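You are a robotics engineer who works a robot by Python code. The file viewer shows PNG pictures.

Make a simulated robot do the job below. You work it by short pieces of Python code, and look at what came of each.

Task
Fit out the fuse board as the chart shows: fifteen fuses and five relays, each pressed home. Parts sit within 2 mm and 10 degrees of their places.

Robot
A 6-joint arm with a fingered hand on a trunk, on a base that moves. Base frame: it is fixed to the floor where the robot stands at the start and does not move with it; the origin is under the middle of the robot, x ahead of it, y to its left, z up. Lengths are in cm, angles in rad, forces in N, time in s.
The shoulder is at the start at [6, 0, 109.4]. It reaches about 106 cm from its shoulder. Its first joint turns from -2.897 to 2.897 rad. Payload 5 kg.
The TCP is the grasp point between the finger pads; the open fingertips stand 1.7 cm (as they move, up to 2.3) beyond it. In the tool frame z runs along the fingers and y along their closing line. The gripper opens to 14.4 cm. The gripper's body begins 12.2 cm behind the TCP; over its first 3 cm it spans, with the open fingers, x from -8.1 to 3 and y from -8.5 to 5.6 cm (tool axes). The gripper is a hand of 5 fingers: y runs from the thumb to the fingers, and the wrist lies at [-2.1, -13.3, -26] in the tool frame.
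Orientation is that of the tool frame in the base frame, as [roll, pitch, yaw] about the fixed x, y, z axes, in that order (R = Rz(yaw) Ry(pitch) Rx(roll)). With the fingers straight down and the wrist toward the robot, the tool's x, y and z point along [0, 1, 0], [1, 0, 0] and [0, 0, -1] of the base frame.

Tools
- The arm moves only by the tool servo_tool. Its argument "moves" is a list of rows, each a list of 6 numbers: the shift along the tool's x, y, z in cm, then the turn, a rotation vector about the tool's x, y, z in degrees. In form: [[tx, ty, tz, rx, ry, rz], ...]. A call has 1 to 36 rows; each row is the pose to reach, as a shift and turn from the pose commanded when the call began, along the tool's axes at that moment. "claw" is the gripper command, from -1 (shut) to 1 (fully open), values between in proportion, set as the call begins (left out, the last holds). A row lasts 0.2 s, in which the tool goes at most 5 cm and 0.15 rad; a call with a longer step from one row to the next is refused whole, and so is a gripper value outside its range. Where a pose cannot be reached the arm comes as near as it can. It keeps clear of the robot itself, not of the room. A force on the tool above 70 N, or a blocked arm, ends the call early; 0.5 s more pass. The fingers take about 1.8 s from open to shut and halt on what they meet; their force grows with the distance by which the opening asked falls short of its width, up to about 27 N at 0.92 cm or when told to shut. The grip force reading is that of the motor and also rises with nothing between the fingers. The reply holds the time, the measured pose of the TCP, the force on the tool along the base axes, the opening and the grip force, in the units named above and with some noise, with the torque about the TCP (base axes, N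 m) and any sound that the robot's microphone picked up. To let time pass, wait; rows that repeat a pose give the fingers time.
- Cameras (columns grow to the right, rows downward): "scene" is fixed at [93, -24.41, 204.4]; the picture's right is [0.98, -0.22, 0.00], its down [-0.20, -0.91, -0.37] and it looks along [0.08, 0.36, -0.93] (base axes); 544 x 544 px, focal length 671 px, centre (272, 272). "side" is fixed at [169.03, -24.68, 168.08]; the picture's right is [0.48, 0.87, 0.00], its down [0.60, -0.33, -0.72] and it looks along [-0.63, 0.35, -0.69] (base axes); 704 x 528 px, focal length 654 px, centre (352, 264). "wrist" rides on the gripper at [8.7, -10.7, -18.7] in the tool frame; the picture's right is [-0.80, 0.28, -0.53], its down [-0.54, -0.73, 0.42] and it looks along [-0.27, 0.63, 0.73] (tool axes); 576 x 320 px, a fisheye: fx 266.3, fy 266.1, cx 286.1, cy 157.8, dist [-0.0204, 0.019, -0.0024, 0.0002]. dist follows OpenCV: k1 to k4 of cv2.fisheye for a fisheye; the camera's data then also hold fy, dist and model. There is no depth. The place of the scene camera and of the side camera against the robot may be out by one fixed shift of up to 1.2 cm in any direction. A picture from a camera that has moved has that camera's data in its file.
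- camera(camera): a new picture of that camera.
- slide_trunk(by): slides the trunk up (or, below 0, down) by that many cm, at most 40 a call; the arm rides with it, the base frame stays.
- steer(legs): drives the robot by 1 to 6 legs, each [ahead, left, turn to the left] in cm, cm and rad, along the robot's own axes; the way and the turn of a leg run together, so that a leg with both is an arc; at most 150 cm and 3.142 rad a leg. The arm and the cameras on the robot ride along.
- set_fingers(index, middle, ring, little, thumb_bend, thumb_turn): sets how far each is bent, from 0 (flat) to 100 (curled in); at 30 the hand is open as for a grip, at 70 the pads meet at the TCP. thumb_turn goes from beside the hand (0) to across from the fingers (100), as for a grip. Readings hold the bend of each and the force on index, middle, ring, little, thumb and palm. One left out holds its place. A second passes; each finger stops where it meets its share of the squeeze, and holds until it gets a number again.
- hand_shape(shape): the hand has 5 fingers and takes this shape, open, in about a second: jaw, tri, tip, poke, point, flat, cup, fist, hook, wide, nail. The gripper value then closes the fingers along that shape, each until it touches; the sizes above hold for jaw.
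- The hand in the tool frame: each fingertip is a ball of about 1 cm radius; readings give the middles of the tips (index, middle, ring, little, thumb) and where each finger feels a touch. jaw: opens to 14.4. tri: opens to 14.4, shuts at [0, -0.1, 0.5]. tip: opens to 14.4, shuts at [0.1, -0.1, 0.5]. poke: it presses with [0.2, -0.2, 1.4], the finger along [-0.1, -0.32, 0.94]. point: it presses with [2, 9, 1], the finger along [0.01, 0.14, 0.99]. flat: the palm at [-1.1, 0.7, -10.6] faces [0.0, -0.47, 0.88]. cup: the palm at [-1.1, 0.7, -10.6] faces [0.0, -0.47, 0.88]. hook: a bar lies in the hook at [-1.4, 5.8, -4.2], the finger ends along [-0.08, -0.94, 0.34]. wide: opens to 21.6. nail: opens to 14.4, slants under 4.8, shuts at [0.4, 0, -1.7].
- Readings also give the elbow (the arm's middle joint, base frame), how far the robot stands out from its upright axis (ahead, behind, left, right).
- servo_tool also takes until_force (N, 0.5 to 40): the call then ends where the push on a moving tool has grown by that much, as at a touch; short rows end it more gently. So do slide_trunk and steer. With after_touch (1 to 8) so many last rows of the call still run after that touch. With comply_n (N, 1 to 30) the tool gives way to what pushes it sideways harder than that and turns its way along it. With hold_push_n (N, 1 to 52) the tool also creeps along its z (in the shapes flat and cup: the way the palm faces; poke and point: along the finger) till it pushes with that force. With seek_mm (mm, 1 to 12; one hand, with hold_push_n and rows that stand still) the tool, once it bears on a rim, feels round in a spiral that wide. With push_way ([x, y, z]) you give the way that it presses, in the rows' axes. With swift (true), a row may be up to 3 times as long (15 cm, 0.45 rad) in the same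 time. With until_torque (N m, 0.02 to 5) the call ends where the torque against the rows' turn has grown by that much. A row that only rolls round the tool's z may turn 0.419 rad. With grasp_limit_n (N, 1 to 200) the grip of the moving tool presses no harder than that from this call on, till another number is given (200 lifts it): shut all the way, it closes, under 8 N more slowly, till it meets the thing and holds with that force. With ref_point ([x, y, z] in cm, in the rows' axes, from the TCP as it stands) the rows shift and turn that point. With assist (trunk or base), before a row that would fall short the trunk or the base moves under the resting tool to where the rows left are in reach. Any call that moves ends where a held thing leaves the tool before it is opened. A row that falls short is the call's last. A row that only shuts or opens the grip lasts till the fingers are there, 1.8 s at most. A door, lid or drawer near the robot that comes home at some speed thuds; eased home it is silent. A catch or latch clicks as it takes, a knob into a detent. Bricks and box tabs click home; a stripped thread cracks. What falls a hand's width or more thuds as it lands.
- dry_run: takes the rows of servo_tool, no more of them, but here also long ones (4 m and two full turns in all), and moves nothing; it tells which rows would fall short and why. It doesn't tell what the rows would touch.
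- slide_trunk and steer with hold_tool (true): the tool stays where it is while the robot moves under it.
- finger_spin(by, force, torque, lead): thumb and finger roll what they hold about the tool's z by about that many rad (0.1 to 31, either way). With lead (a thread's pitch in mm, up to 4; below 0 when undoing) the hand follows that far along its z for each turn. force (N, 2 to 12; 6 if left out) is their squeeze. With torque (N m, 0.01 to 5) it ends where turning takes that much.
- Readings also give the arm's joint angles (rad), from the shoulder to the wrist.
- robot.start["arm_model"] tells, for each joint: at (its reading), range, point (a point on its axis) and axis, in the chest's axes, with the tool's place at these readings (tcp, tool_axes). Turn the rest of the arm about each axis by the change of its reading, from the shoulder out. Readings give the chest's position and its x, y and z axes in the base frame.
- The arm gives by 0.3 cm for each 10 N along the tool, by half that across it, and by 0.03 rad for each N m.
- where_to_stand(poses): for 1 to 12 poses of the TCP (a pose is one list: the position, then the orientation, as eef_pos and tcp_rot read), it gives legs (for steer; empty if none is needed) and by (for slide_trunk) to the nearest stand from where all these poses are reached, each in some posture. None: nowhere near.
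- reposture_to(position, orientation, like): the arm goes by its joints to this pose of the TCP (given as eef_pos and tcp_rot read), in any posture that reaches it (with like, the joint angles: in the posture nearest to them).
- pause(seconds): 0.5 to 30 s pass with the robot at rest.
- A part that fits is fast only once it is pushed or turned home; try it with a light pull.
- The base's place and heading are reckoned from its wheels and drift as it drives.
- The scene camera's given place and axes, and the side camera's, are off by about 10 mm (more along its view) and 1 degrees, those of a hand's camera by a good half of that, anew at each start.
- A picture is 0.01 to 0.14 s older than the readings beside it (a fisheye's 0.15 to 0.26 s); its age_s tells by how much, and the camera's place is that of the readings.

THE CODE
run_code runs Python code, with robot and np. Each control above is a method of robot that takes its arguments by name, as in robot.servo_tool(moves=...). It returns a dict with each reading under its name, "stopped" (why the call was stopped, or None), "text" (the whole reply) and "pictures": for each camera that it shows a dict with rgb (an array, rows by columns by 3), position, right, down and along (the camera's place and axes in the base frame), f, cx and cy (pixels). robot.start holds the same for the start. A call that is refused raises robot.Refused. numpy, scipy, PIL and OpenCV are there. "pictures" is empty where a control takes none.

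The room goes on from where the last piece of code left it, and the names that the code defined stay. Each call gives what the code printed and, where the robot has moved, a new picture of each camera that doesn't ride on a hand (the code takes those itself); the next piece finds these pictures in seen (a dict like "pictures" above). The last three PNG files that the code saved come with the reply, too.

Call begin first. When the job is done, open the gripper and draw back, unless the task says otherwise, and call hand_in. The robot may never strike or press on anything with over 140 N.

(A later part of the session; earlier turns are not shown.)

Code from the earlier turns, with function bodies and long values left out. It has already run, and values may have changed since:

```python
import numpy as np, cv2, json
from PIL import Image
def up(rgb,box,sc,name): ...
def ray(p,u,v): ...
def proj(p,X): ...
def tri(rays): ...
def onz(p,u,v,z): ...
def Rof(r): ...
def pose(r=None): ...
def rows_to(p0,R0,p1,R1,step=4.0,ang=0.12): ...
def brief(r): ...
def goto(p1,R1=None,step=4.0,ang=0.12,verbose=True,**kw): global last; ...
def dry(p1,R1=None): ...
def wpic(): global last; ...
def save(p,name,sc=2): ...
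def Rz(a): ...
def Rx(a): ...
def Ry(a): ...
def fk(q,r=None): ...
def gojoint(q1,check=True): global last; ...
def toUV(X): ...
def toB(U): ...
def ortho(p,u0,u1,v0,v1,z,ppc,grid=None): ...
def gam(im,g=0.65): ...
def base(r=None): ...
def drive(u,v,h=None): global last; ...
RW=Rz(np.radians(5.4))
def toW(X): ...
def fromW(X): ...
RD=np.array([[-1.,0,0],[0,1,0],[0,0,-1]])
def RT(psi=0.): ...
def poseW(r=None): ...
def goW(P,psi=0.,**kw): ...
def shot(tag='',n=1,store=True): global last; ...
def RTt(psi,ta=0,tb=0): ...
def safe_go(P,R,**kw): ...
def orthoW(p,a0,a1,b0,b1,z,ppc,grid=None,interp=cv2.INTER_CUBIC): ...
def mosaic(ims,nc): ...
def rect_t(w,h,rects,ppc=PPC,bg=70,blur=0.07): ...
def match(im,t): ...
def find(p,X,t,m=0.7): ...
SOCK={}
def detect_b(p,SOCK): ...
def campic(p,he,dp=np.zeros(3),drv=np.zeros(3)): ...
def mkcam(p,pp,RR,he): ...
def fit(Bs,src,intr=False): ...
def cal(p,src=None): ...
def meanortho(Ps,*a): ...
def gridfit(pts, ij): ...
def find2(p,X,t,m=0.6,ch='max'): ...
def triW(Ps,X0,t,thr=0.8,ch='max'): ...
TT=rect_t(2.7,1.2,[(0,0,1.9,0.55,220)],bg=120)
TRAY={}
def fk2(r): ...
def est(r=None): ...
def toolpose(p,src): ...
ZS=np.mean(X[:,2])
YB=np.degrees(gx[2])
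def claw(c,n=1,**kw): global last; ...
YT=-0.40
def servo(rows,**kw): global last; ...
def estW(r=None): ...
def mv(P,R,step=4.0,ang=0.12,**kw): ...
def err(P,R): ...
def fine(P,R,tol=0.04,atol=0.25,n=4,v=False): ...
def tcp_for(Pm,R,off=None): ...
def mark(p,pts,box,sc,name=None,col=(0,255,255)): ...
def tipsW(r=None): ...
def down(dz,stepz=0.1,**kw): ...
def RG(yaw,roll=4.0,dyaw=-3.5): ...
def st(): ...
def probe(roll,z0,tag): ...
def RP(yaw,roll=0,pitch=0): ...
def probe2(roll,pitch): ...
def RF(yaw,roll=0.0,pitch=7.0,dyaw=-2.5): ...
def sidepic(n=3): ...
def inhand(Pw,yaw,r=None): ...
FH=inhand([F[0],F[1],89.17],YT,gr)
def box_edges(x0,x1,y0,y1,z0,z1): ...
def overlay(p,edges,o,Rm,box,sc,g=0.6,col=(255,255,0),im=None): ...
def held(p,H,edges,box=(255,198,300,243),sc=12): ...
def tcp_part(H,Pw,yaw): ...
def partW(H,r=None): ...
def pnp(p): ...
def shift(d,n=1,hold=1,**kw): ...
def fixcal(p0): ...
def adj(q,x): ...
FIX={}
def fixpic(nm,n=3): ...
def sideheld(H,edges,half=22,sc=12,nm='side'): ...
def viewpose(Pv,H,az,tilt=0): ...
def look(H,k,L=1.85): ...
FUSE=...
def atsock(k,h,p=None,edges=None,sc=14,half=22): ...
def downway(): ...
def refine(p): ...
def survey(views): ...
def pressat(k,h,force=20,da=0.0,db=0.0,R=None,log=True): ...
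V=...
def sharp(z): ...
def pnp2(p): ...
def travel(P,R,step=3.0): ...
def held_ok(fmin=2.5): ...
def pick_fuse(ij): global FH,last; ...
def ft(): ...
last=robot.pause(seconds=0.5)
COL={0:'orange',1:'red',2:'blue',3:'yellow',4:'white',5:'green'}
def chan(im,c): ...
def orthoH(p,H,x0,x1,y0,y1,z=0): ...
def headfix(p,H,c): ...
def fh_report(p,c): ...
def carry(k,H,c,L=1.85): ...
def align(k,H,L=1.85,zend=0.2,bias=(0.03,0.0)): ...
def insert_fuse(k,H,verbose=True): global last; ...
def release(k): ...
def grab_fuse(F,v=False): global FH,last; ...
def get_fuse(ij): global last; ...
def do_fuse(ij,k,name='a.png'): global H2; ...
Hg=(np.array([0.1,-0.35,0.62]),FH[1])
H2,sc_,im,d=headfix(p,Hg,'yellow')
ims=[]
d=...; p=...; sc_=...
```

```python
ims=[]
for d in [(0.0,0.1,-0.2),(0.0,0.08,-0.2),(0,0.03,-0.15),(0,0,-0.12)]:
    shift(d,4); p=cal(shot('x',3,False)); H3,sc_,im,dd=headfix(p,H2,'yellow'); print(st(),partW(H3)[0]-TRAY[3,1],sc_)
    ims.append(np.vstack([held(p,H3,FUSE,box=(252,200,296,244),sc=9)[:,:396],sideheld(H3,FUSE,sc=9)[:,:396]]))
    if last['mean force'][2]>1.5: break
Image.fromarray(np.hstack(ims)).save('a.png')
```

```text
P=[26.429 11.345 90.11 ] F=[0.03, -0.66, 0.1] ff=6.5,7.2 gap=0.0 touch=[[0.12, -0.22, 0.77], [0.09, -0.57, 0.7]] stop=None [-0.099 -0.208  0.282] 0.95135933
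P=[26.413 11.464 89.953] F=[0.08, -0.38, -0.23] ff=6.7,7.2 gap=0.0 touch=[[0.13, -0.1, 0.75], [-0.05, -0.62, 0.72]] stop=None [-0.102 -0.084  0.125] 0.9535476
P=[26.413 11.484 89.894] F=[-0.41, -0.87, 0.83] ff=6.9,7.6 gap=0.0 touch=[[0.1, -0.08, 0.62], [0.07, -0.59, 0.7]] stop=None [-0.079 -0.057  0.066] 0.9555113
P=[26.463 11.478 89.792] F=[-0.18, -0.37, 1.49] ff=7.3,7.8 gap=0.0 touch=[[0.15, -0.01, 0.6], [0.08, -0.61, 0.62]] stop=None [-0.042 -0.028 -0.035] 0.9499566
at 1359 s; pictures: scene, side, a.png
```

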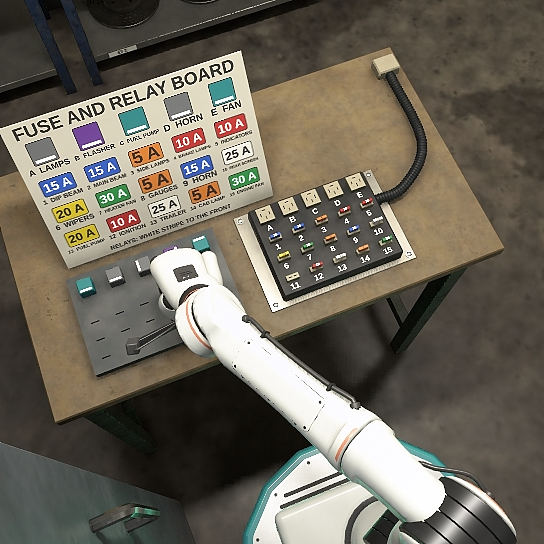

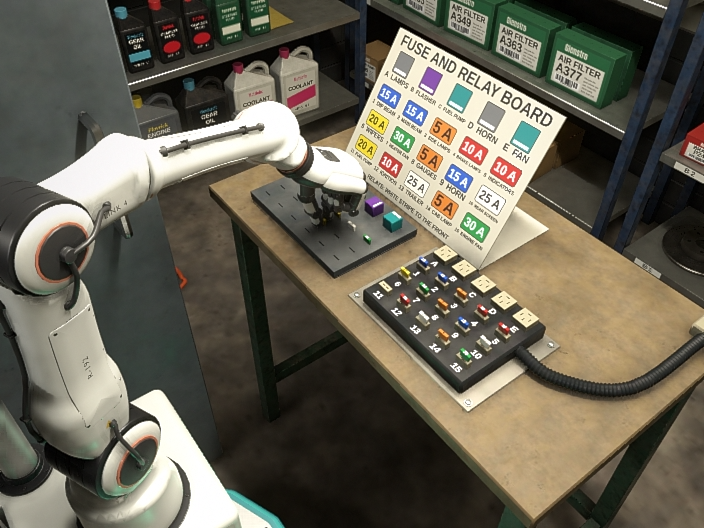

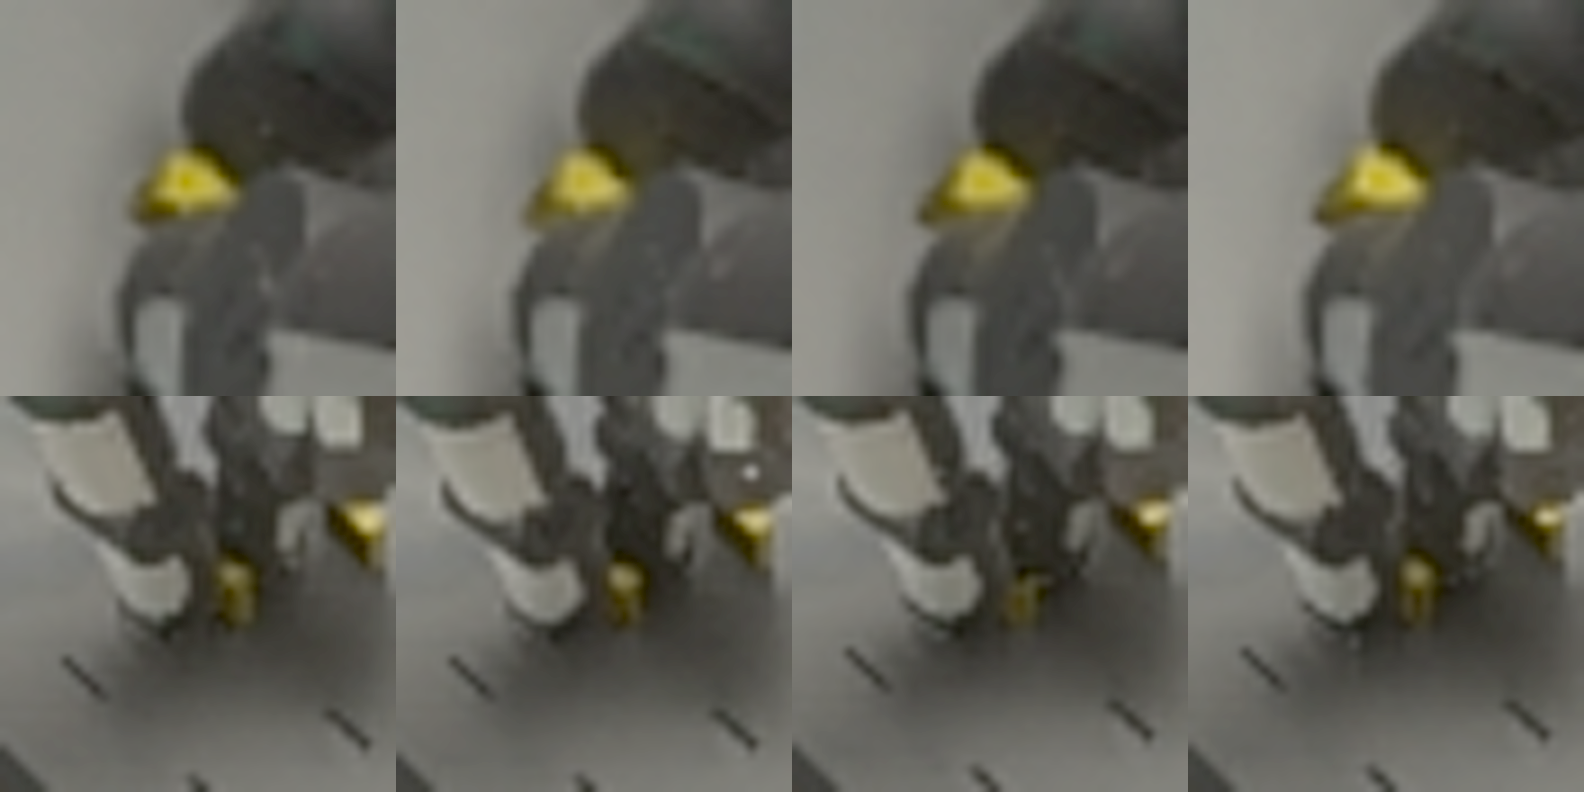

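```python
servo([[0]*6]*3,claw=-0.8,grasp_limit_n=200); down(-2.5,0.4); print(st())
_ho=held_ok
def get_fuse(ij):
    global last
    F=TRAY[ij]; R_=RF(YT); c=COL[ij[0]]
    servo([[0]*6]*2,claw=-0.85,grasp_limit_n=200)
    travel(tcp_for([F[0],F[1],97],R_),R_)
    mv(tcp_for([F[0],F[1],93.5],R_),R_,step=2)
    p=cal(shot('x',2,False)); u,v=proj(p,fromW(F))[0].astype(int); im0=gam(mark(p,[F],(u-22,v-22,u+22,v+22),9),0.8)
    mv(tcp_for([F[0],F[1],90.3],R_),R_,step=0.8)
    for tr in range(3):
        fine(tcp_for([F[0],F[1],89.6],R_),R_,tol=0.06,atol=0.4,n=3)
        assert abs(last['ft_force'][2])<3, st()
        grab_fuse(F)
        t=last.get('touch')
        if held_ok(3.2) and (t[0][2]+t[4][2])/2<0.65 and abs(t[0][1]+t[4][1])/2<0.2 and last['mean force'][2]<1.0: break
        print('  weak grip, setting back'); down(0.3,0.1); servo([[0]*6]*3,claw=-0.8); servo([[0]*6]*3,claw=-0.85); down(-0.3,0.1)
    else: raise RuntimeError('no grip')
    down(-1.0,0.1); p=cal(shot('x',2,False)); assert held_ok(),st()
    H2,sc_=fh_report(p,c)
    return H2,sc_,np.vstack([im0,held(p,H2,FUSE,box=(255,198,299,242),sc=9)[:,396:]])
assert do_fuse((3,1),11,'b.png')
P0,_=estW(); mv([P0[0],P0[1],98],est()[1])
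servo([[0]*6]*2,claw=-0.85)
SV=[([56,18,98],(0,0,0)),([62,20,98],(0,12,0)),([68,18,98],(0,0,0)),([74,18,98],(0,0,0)),([78,17,99],(0,0,0)),([72,12,98],(0,0,0)),([70,12,99],(-40,0,0)),([62,10,99],(-40,0,0)),([66,20,100],(25,0,0)),([58,20,100],(25,0,0))]
V=survey(SV)
def fuse_table(V):
    out={}
    for k in range(1,16):
        X0,n,e=triW(V,SOCK[k]+[0,0,1.25],TT,thr=0.68); out[k]=X0-SOCK[k]; print(k,out[k],n,np.round(e,3))
    return out
FT=fuse_table(V)
Image.fromarray(meanortho(V,45,71,5,25,ZS+1.25,45)).save('c.png')
```

```text
P=[26.48  11.535 92.207] F=[-0.7, -0.8, 0.0] ff=0.0,0.0 gap=1.57 touch=None stop=None
fuse yellow (3, 1) -> 11
  shut    P=[26.313 11.161 89.732] F=[-0.15, 0.15, 0.01] ff=4.7,4.5 gap=0.21 touch=[[0.07, 0.21, 0.54], [0.17, -0.28, 0.49]] stop=None
  lifted  P=[26.449 11.155 89.999] F=[-0.14, -0.01, -0.16] ff=4.6,4.6 gap=0.14 touch=[[0.09, 0.33, 0.5], [0.18, -0.31, 0.5]] stop=None
  head shift [-0.007  0.057] score 0.94 -> in hand [ 0.1   -0.049  0.511] | tips mid [ 0.08 -0.1   0.54] touch mid [0.125 0.015 0.465]
  aligned 3 tip [-0.031 -0.006  0.174] ang [-0.03   0.164 -0.213] n 4 F [-0.01, 0.01, 0.07]
  push1 tip [ 0.041  0.005 -0.108] =[0.04, 0.69, 1.65] ff=4.9,4.8 gap=0.14 touch=[[0.14, 0.25, 0.52], [0.11, -0.3, 0.54]] stop=None
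  push2 tip [ 0.069  0.013 -0.587] =[-0.3, -0.05, 1.33] ff=3.8,4.1 gap=0.14 touch=[[0.24, 0.42, 0.3], [0.1, -0.11, 0.32]] stop=None
  squeeze =[0.12, -0.16, -0.09] ff=15.0,15.1 gap=0.11 touch=[[0.23, 0.34, 0.28], [0.01, -0.09, 0.3]] stop=None
   SOUND ['heard: snap']
  seek ['the tool went since the first touch: [-0.09, -0.03, -0.5]'] stopped in row 6: it sank and bears again, or is held from two sides; the commanded pose is now the measured one
  after tip [-0.047  0.014 -1.296] =[0.78, -1.7, 1.64] ff=14.0,15.7 gap=0.02 touch=[[0.18, 0.24, 0.44], [0.1, -0.14, 0.39]] stop=None
1 [-0.123  0.081  0.969] 10 0.046
2 [0.004 0.049 1.17 ] 10 0.023
3 [-0.065  0.05   1.155] 10 0.02
4 [0.01  0.035 1.306] 9 0.034
5 [-0.041  0.059  1.179] 8 0.022
6 [-0.067  0.063  1.059] 9 0.017
7 [0.14  0.028 1.361] 8 0.035
8 [-0.11   0.049  1.243] 10 0.026
9 [0.005 0.027 1.21 ] 8 0.021
10 [0.179 0.037 1.153] 6 0.028
11 [-0.069  0.084  0.91 ] 8 0.026
12 [0.066 0.082 0.948] 5 0.026
13 [0.084 0.055 1.047] 7 0.033
14 [-0.04   0.06   0.992] 7 0.024
15 [ 0.064 -0.     1.569] 3 0.183
at 1435 s; pictures: scene, side, b.png, c.png
```

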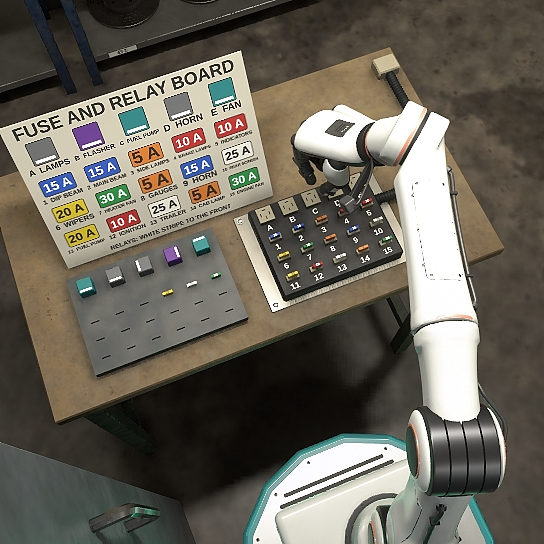

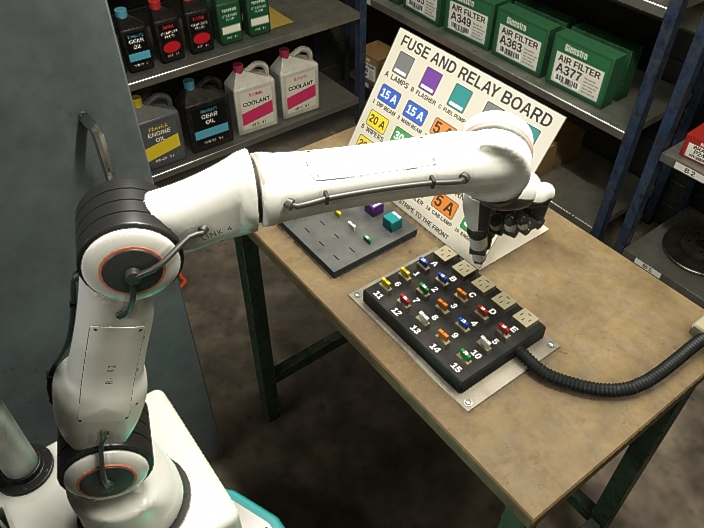

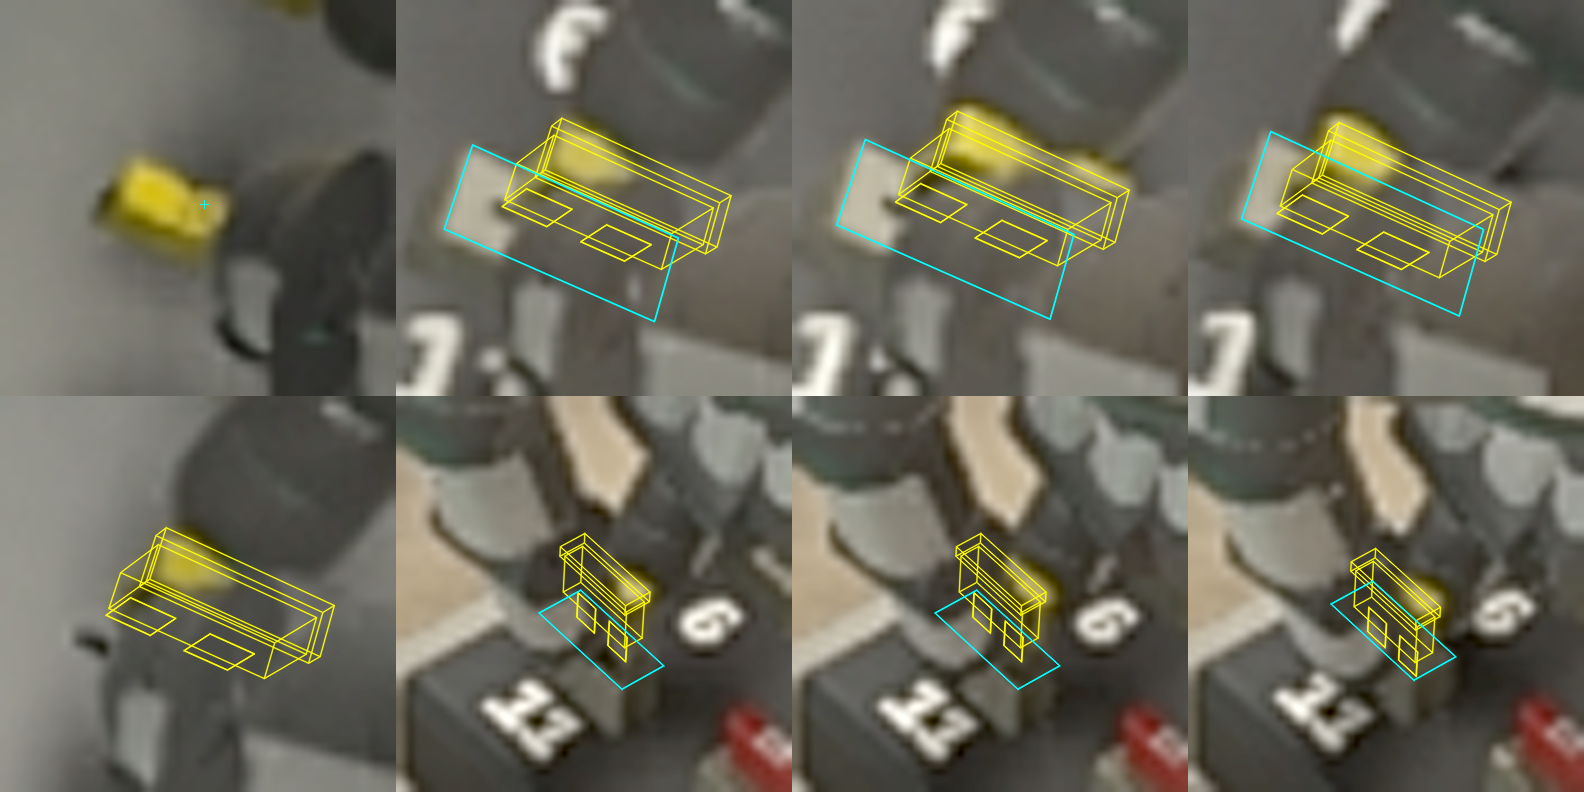

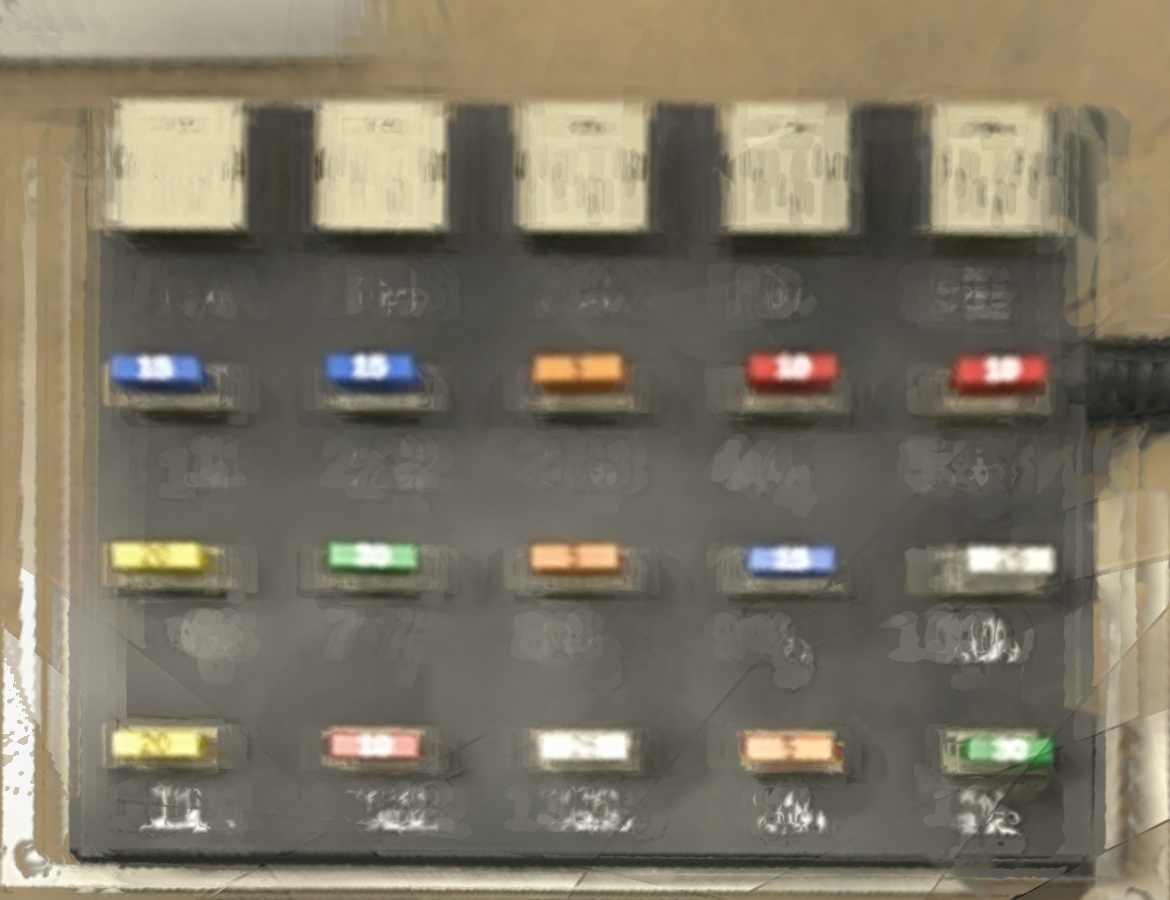

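```python
RELP={i:np.array([12.785,21.20,90.47])+Rz(np.radians(-0.36))@np.array([5.6*i,0,0]) for i in range(5)}
RELYAW={0:0,1:0,2:-90,3:90,4:180}   # turn of each relay from "stripe to the front"
RELC={0:'teal',1:'grey',2:'grey',3:'purple',4:'teal'}
REL=box_edges(-1.4,1.4,-1.4,1.4,-2.5,0)+box_edges(-1.1,1.1,-1.15,-0.65,0,0)
ims=[]
for P_ in ([24,17,98],[36,17,98]):
    travel(P_,RT(0)); p=cal(shot('x',3,False)); im=None; box=(130,60,330,230)
    for i in range(5): im=overlay(p,REL,fromW(RELP[i]),RW@Rz(np.radians(YT+RELYAW[i])),box,5,g=0.8,im=im)
    ims.append(im)
Image.fromarray(ims[0]).save('a.png');Image.fromarray(ims[1]).save('b.png')
def RR_(psi,pitch=7,roll=2): return RW@Rz(np.radians(psi))@Rx(np.radians(roll))@Ry(np.radians(pitch))@RD
for nm,P_,R_ in [('R3 -90',[24,21.1,90],RR_(-90)),('R5 +90',[35.2,21.1,90],RR_(90,-7)),('B -90',[53.2,22,92.5],RR_(-90)),('E -90',[67.3,22,92.5],RR_(-90,-7))]:
    r=robot.dry_run(moves=rows_to(*est(),fromW(P_),R_)); print(nm,r['text'].split('\n')[0])
# chart plane
for nm,(a,b) in {'TR':((241,50),(567,117)),'BR':((273,195),(480,268)),'BL':((69,268),(342,162))}.items():
    print(nm,toW(tri([ray(FIX['scene'],*a),ray(FIX['side'],*b)])[0]))
```

```text
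R3 -90 every row is in reach
R5 +90 every row is in reach
B -90 every row is in reach
E -90 every row is in reach
TR [ 52.572  42.206 112.467]
BR [52.417 27.31  86.576]
BL [10.528 27.524 86.17 ]
at 1441 s; pictures: scene, side, a.png, b.png
```

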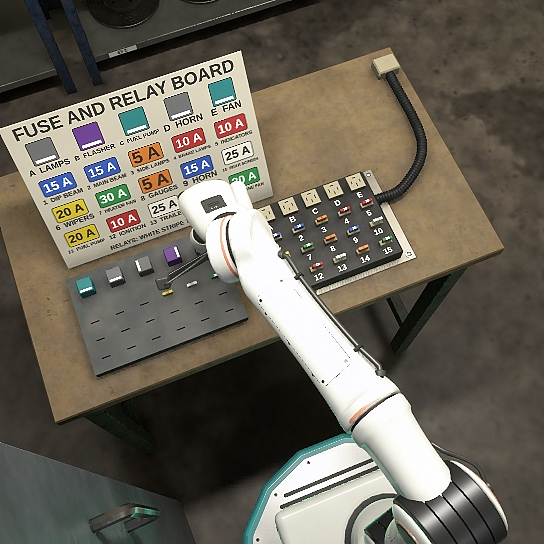

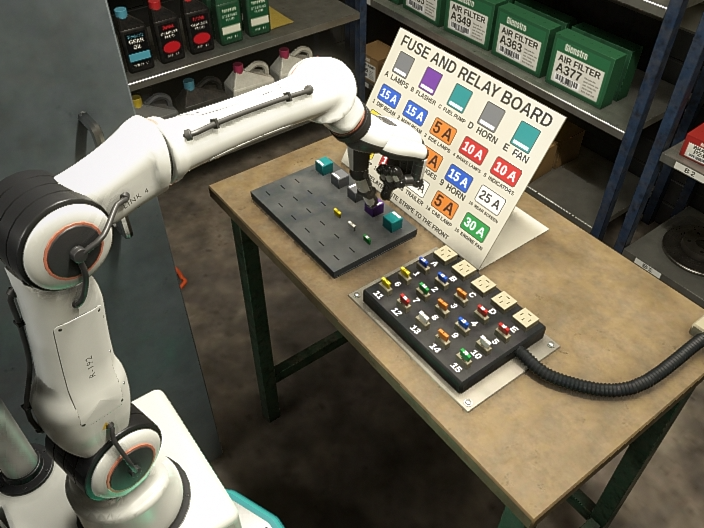

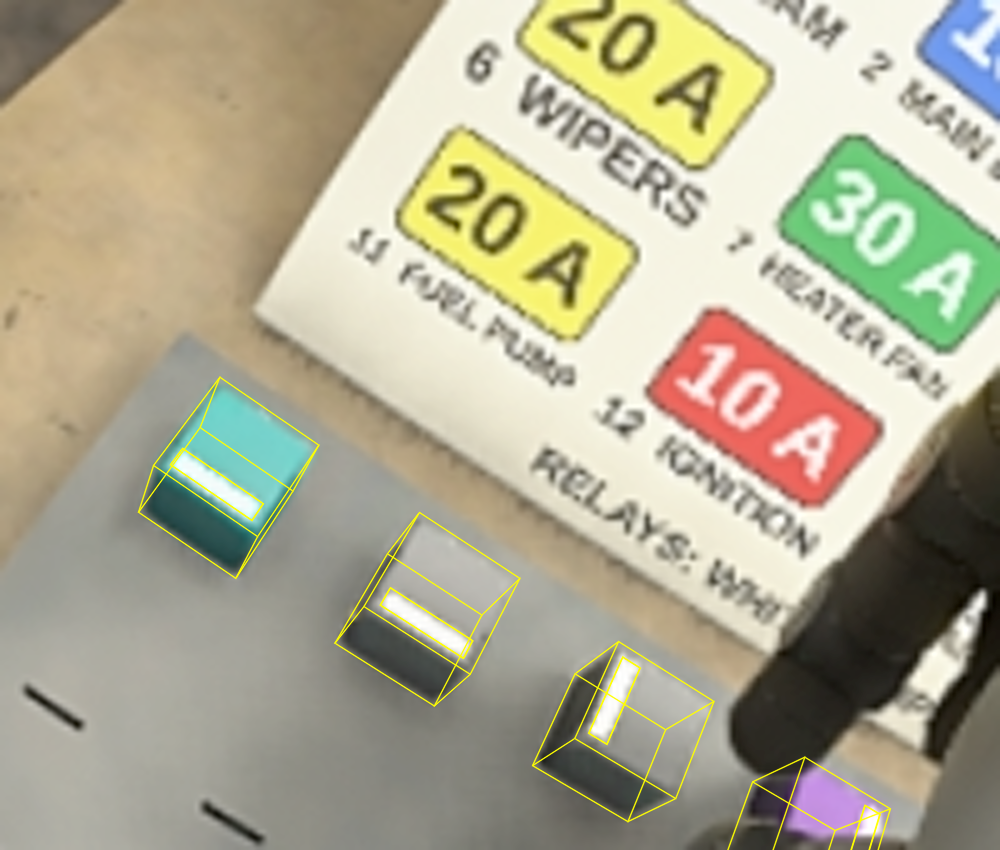

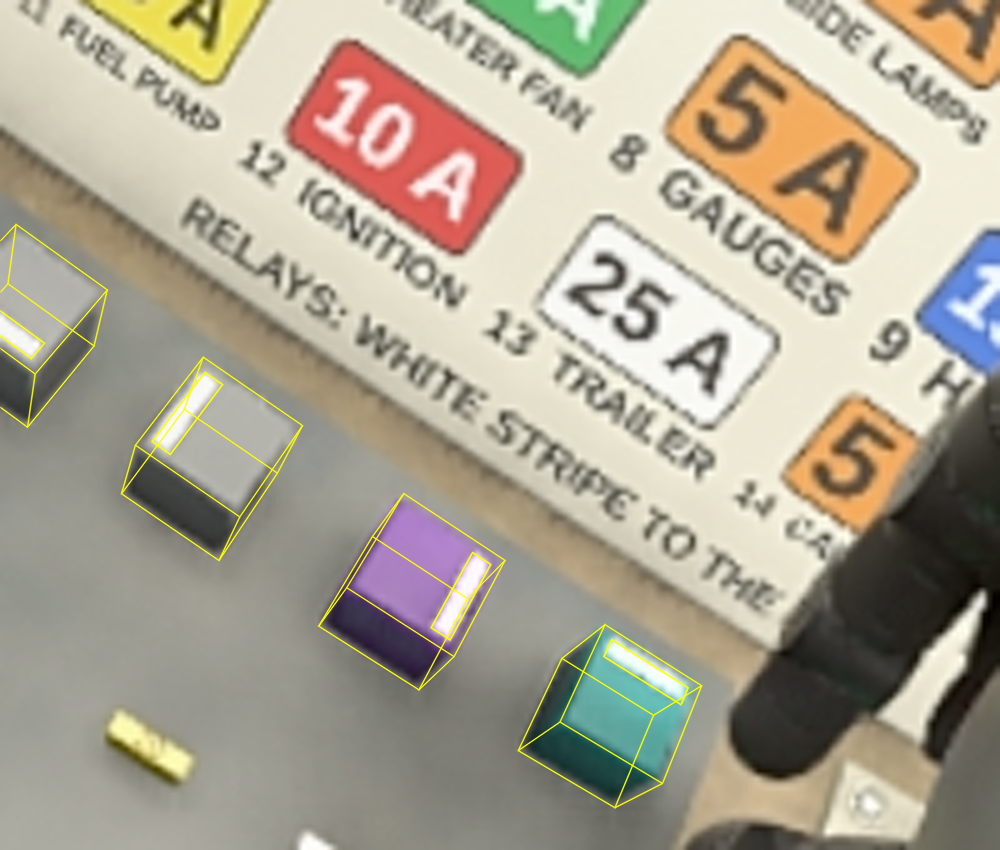

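```python
MIDR=np.array([0.05,-0.06,0.48])
def get_relay(i,psi,pitch=7,grip=20):
    global last,RH
    C=RELP[i]; R_=RR_(psi+YT,pitch)
    servo([[0]*6]*2,claw=-0.43,grasp_limit_n=200)
    travel(tcp_for([C[0],C[1],98],R_,MIDR),R_)
    mv(tcp_for([C[0],C[1],92.6],R_,MIDR),R_,step=1.2,until_force=4); assert not last['stopped'],st()
    fine(tcp_for([C[0],C[1],92.3],R_,MIDR),R_,tol=0.1,atol=0.4,n=2)
    mv(tcp_for([C[0],C[1],89.8],R_,MIDR),R_,step=0.4,until_force=4); assert not last['stopped'],st()
    fine(tcp_for([C[0],C[1],89.62],R_,MIDR),R_,tol=0.06,atol=0.3,n=3)
    last=robot.pause(seconds=0.5); assert max(last['finger forces'])<0.5,st()
    servo([[0]*6]*4,claw=-1,grasp_limit_n=6); print('  shut',st(),ft())
    servo([[0]*6]*6,claw=-1,grasp_limit_n=grip); p=cal(shot('x',2,False)); print('  firm',st(),ft())
    RH=inhand(C,YT+RELYAW[i]); print('  in hand',RH[0])
    box=(245,175,325,255); ims=[held(p,RH,REL,box,6)]
    down(-0.6,0.1); last=robot.pause(seconds=0.5); print('  lift',st())
    assert held_ok(5)
    down(-1.4,0.15); p=cal(shot('x',3,False)); print('  lift',st(),ft()); ims.append(held(p,RH,REL,box,6))
    return p,np.vstack(ims)
p,im=get_relay(3,0); Image.fromarray(im).save('a.png')
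Image.fromarray(sideheld(RH,REL,half=28,sc=10)).save('b.png')
```

```text
shut P=[29.844 21.147 90.063] F=[0.15, 0.0, 0.22] ff=6.4,6.6 gap=2.05 touch=[[0.08, 1.33, 0.66], [0.04, -1.51, 0.53]] stop=None ([0.12, 2.05, 0.62], [0.02, -2.4, 0.42], 5.8)
  firm P=[29.845 21.15  90.058] F=[0.27, 0.36, 0.05] ff=19.0,18.8 gap=1.96 touch=[[0.03, 1.31, 0.64], [-0.02, -1.52, 0.41]] stop=None ([0.07, 1.88, 0.59], [0.02, -2.4, 0.42], 20.4)
  in hand [ 0.306 -0.045 -0.381]
  lift P=[29.855 21.168 90.667] F=[0.18, -0.01, -0.44] ff=18.9,18.9 gap=1.95 touch=[[0.1, 1.32, 0.66], [0.0, -1.49, 0.52]] stop=None
  lift P=[29.73  21.18  92.156] F=[0.18, 0.14, -0.53] ff=19.1,19.1 gap=1.95 touch=[[0.18, 1.35, 0.56], [0.04, -1.46, 0.41]] stop=None ([0.07, 1.88, 0.59], [-0.01, -2.26, 0.44], 19.8)
at 1459 s; pictures: scene, side, a.png, b.png
```

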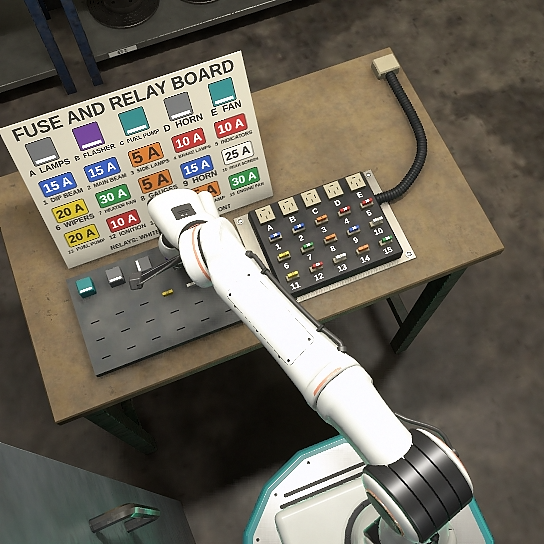

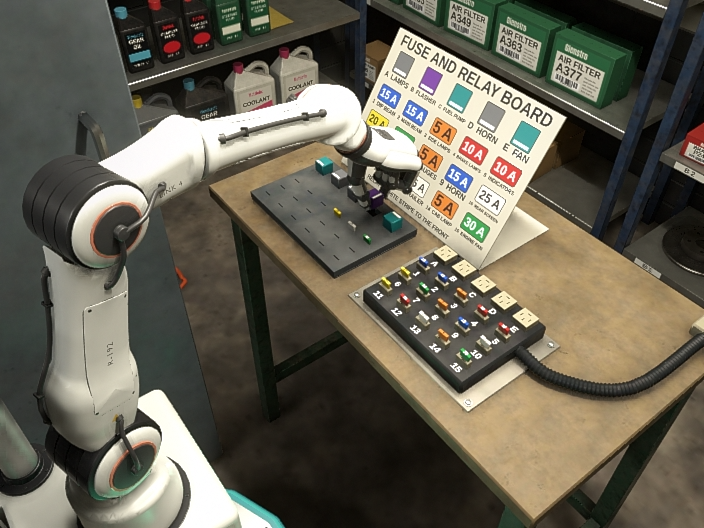

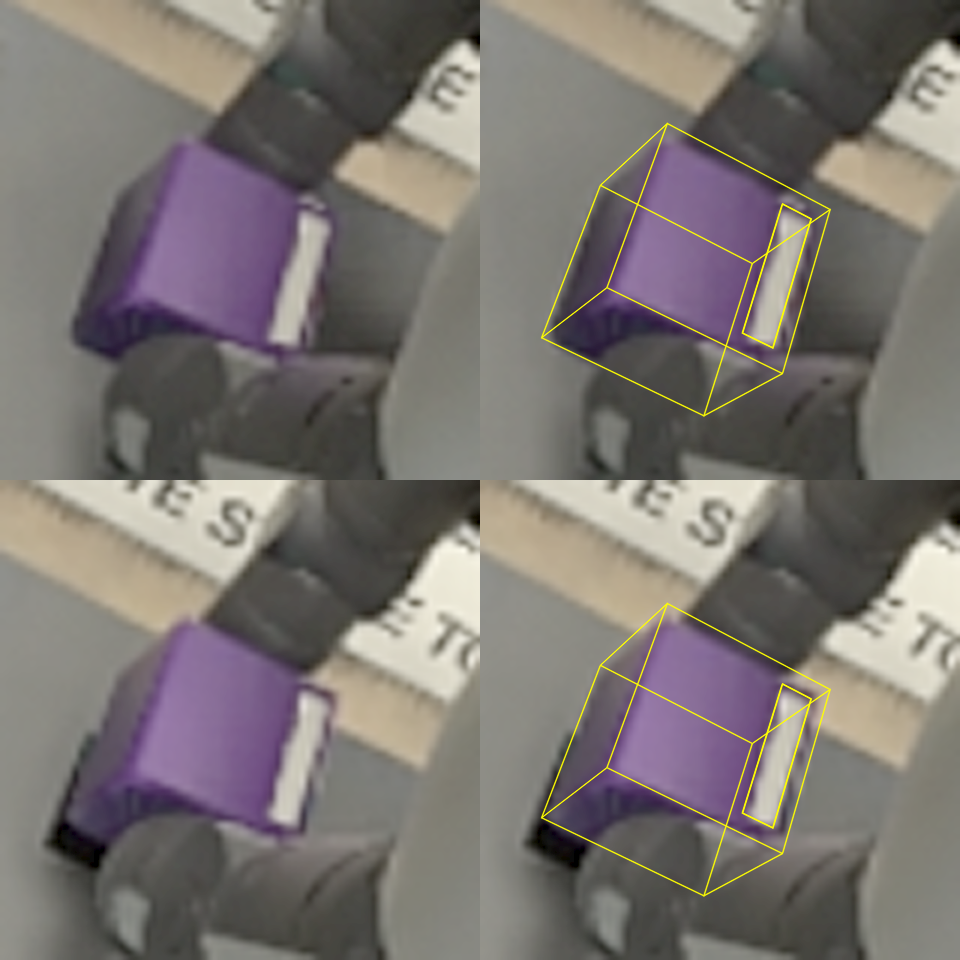

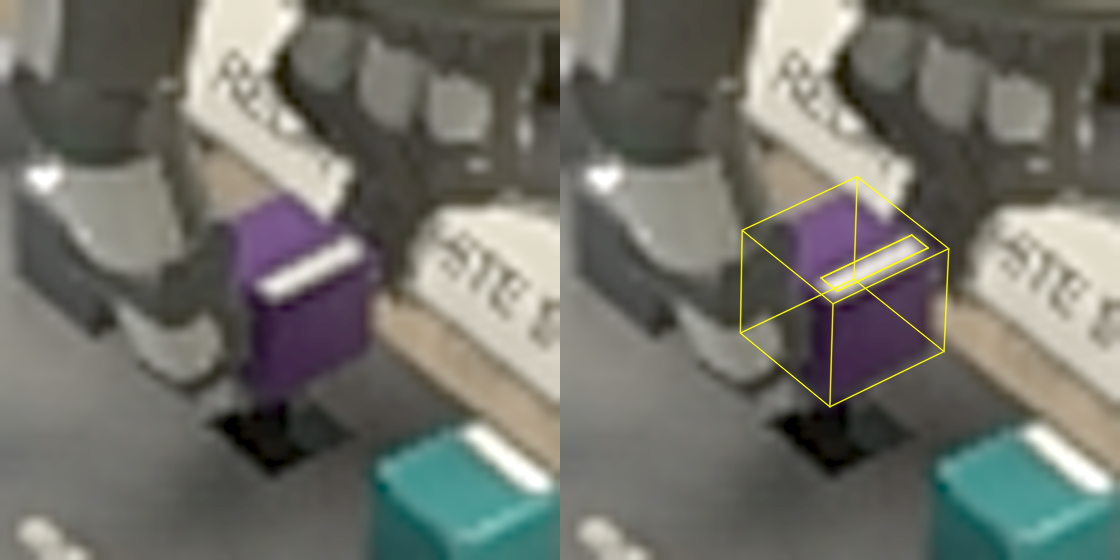

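```python
TSTR=rect_t(2.7,0.95,[(0,0,2.2,0.48,230)],bg=90,blur=0.05)
def stripefix(p,H):
    best=None
    for a in np.arange(-5,5.1,1.0):
        Hq=(H[0],H[1]@Rz(np.radians(a)))
        im=orthoH(p,Hq,-1.35-0.4,1.35+0.4,-0.9-0.475-0.4,-0.9+0.475+0.4)
        d,sc_=match(im.astype(np.float32).min(2),TSTR)
        if d is not None and (best is None or sc_>best[0]): best=(sc_,a,d,Hq)
    sc_,a,d,Hq=best
    # keep the grip's turn; take only the shift of the stripe's middle
    c=Hq[0]+Hq[1]@np.array([d[0],-0.9+d[1],0]); o=c-H[1]@np.array([0,-0.9,0])
    print('  stripe score %.2f turn %g shift'%(sc_,a),H[1].T@(o-H[0])); return (o,H[1]),sc_
RH2,_=stripefix(p,RH)
LR=3.6
def carry_relay(k,H):
    Pt,Rt=tcp_part(H,SOCK[k]+[0,0,LR+1.0],YB)
    P0,_=estW(); mv([P0[0],P0[1]-0.0,98.5],est()[1],step=1.0); assert held_ok(5)
    mid=np.array([Pt[0],Pt[1]-3,99.]); mv(mid,Rt,step=2,ang=0.08); assert not last['stopped'] and held_ok(5),st()
    mv(Pt+[0,0,2.0],Rt,step=1.5); mv(Pt+[0,0,0.5],Rt,step=0.7,until_force=4); assert not last['stopped'],st()
    fine(Pt+[0,0,0.3],Rt,tol=0.12,atol=0.3,n=3); down(0.3,0.15)
carry_relay('B',RH2)
p=cal(shot('x',3,False)); RH2,_=stripefix(p,RH); print(st())
Image.fromarray(np.vstack([held(p,RH2,REL,(245,175,325,255),7),sideheld(RH2,REL,half=28,sc=10)])).save('a.png')
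print(look(RH2,'B',LR)[1:])
```

```text
stripe score 0.85 turn 2 shift [-0.068 -0.044 -0.   ]
  stripe score 0.73 turn 0 shift [-0.029 -0.02  -0.   ]
P=[53.358 21.926 94.758] F=[-0.07, -0.09, -0.37] ff=20.3,20.4 gap=1.99 touch=[[0.07, 1.31, 0.66], [0.07, -1.49, 0.43]] stop=None
(array([-0.031,  0.142,  0.921]), array([-0.139,  0.067, -0.19 ]), 2)
at 1470 s; pictures: scene, side, a.png
```

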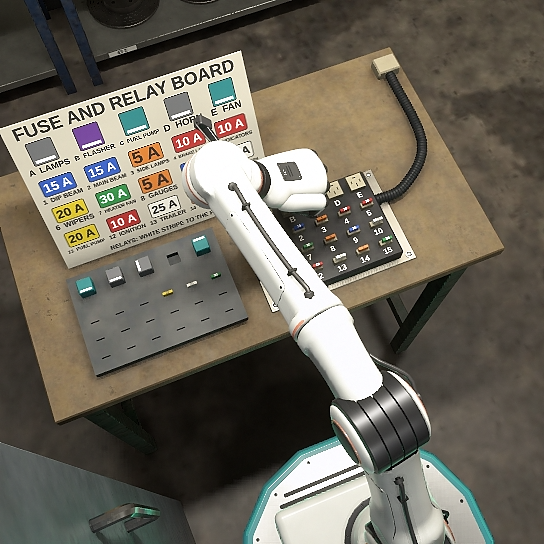

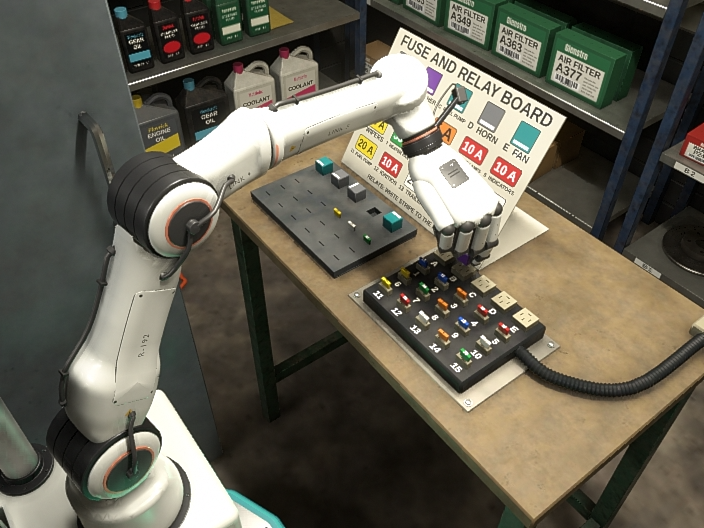

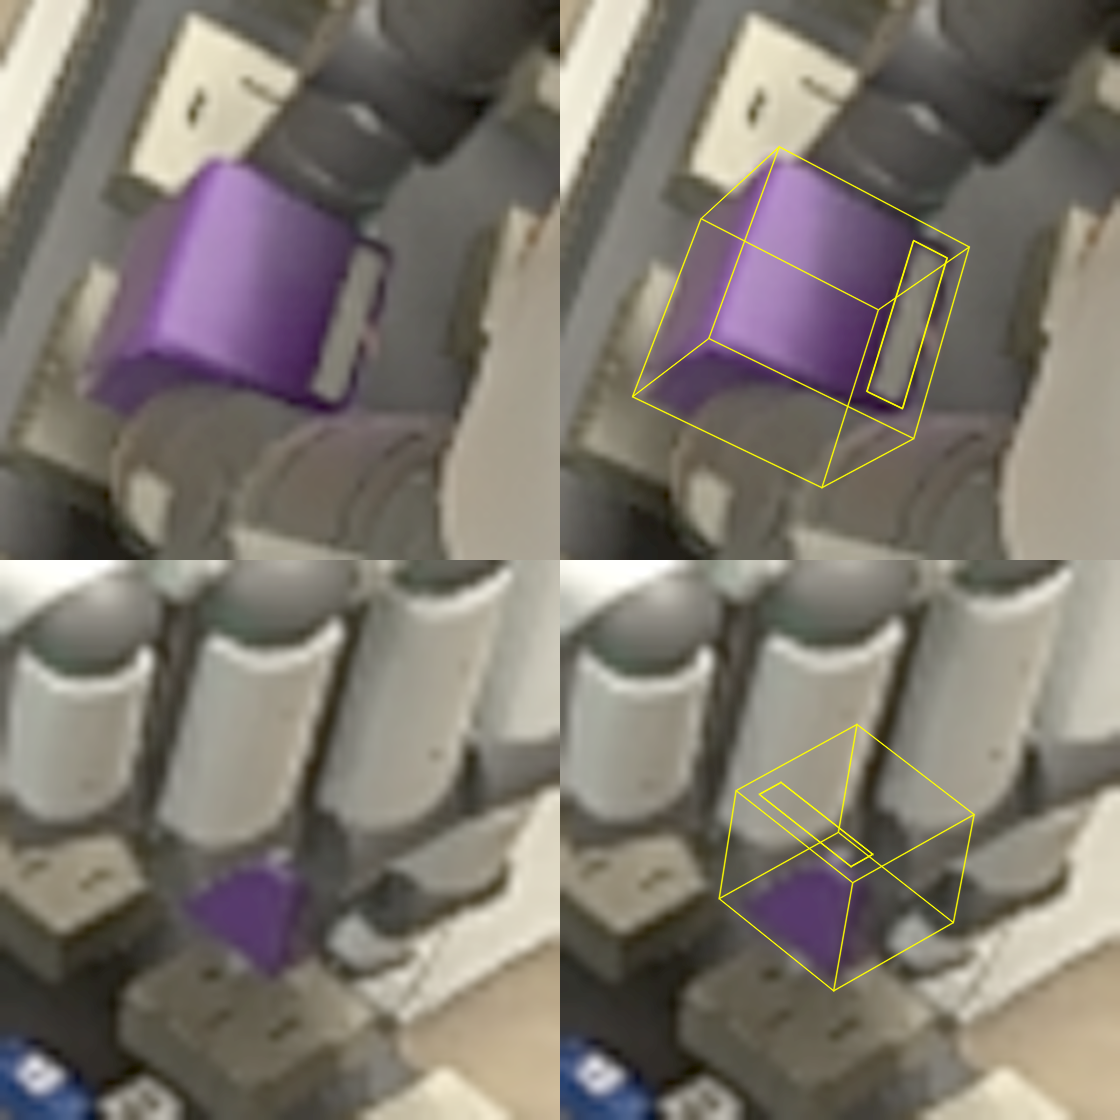

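```python
def relsock(k,h,p=None,sc=7,half=36):
    return atsock(k,h,p,edges=REL,sc=sc,half=half)
p,tip=align('B',RH2,LR,zend=0.25,bias=(0,0))
down(1.2,0.05,until_force=3); p,tip,ang,n=look(RH2,'B',LR); print(tip,st())
down(0.15,0.05); p,tip,ang,n=look(RH2,'B',LR); print(tip,st())
Image.fromarray(relsock('B',LR+tip[2],p)).save('a.png')
```

```text
aligned 2 tip [-0.032 -0.023  0.307] ang [-0.205  0.065 -0.144] n 2 F [0.23, -0.34, -0.74]
[ 0.009  0.009 -0.252] P=[53.347 21.742 93.596] F=[0.15, -0.29, 0.05] ff=20.9,20.7 gap=1.99 touch=[[-0.02, 1.32, 0.64], [0.0, -1.51, 0.44]] stop=None
[ 0.029 -0.01  -0.288] P=[53.364 21.734 93.537] F=[-0.44, -0.08, 2.44] ff=21.0,21.1 gap=1.99 touch=[[0.0, 1.26, 0.51], [-0.09, -1.53, 0.39]] stop=None
at 1478 s; pictures: scene, side, a.png
```

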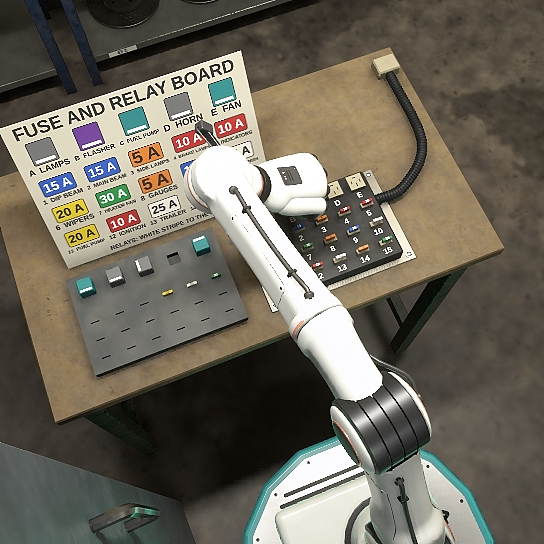

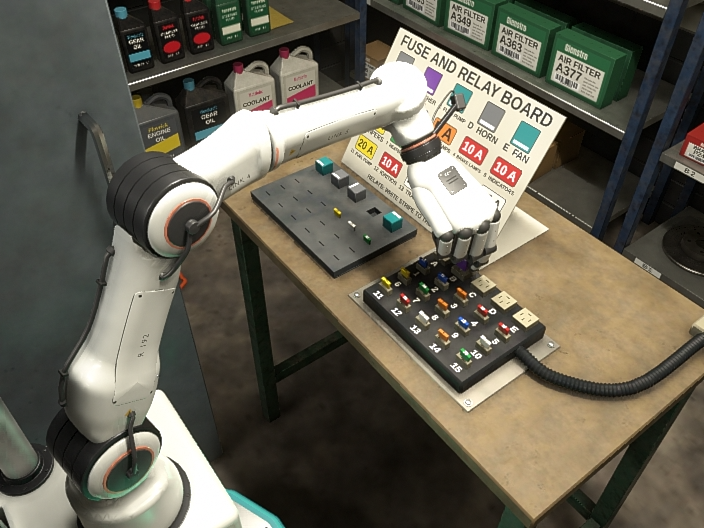

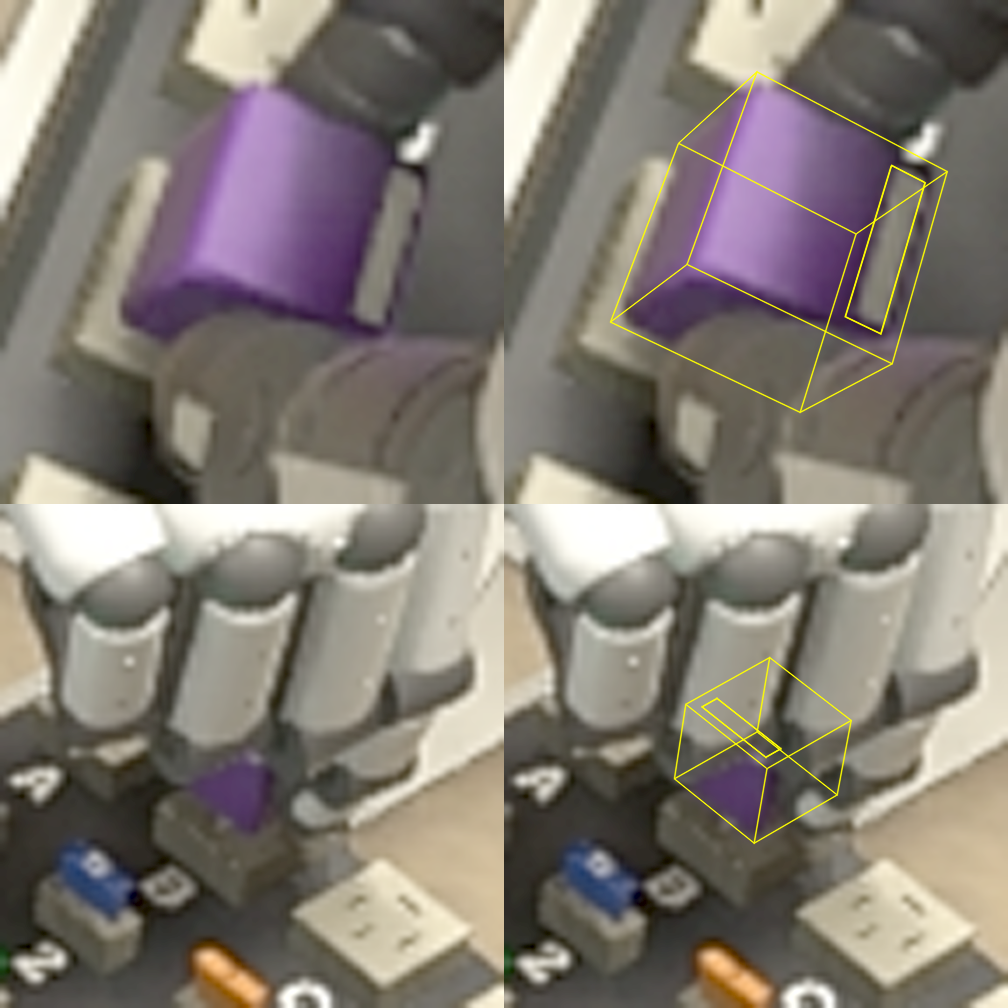

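```python
def seek(n,mm):
    servo([[0]*6]*6,hold_push_n=n,seek_mm=mm,push_way=downway())
    print('  seek',[l for l in last['text'].split('\n') if 'since the first' in l],last['stopped'])
    return any(l.startswith('heard') and 'snap' in l for l in last['text'].split('\n'))
servo([[0]*6]*4,claw=-1,grasp_limit_n=26)
snap=seek(15,2)
p,tip,ang,n=look(RH2,'B',LR); print(tip,st()); stripefix(p,RH2)
Image.fromarray(relsock('B',2.5,p)).save('a.png')
```

```text
seek ['the tool went since the first touch: [0.01, -0.19, -0.39]'] None
[ 0.052 -0.206 -0.693] P=[53.286 21.469 93.097] F=[-0.04, 1.5, 4.55] ff=27.3,27.1 gap=1.98 touch=[[0.09, 1.28, 0.51], [0.13, -1.47, 0.41]] stop=None
  stripe score 0.89 turn -1 shift [-0.024 -0.01  -0.   ]
at 1496 s; pictures: scene, side, a.png
```

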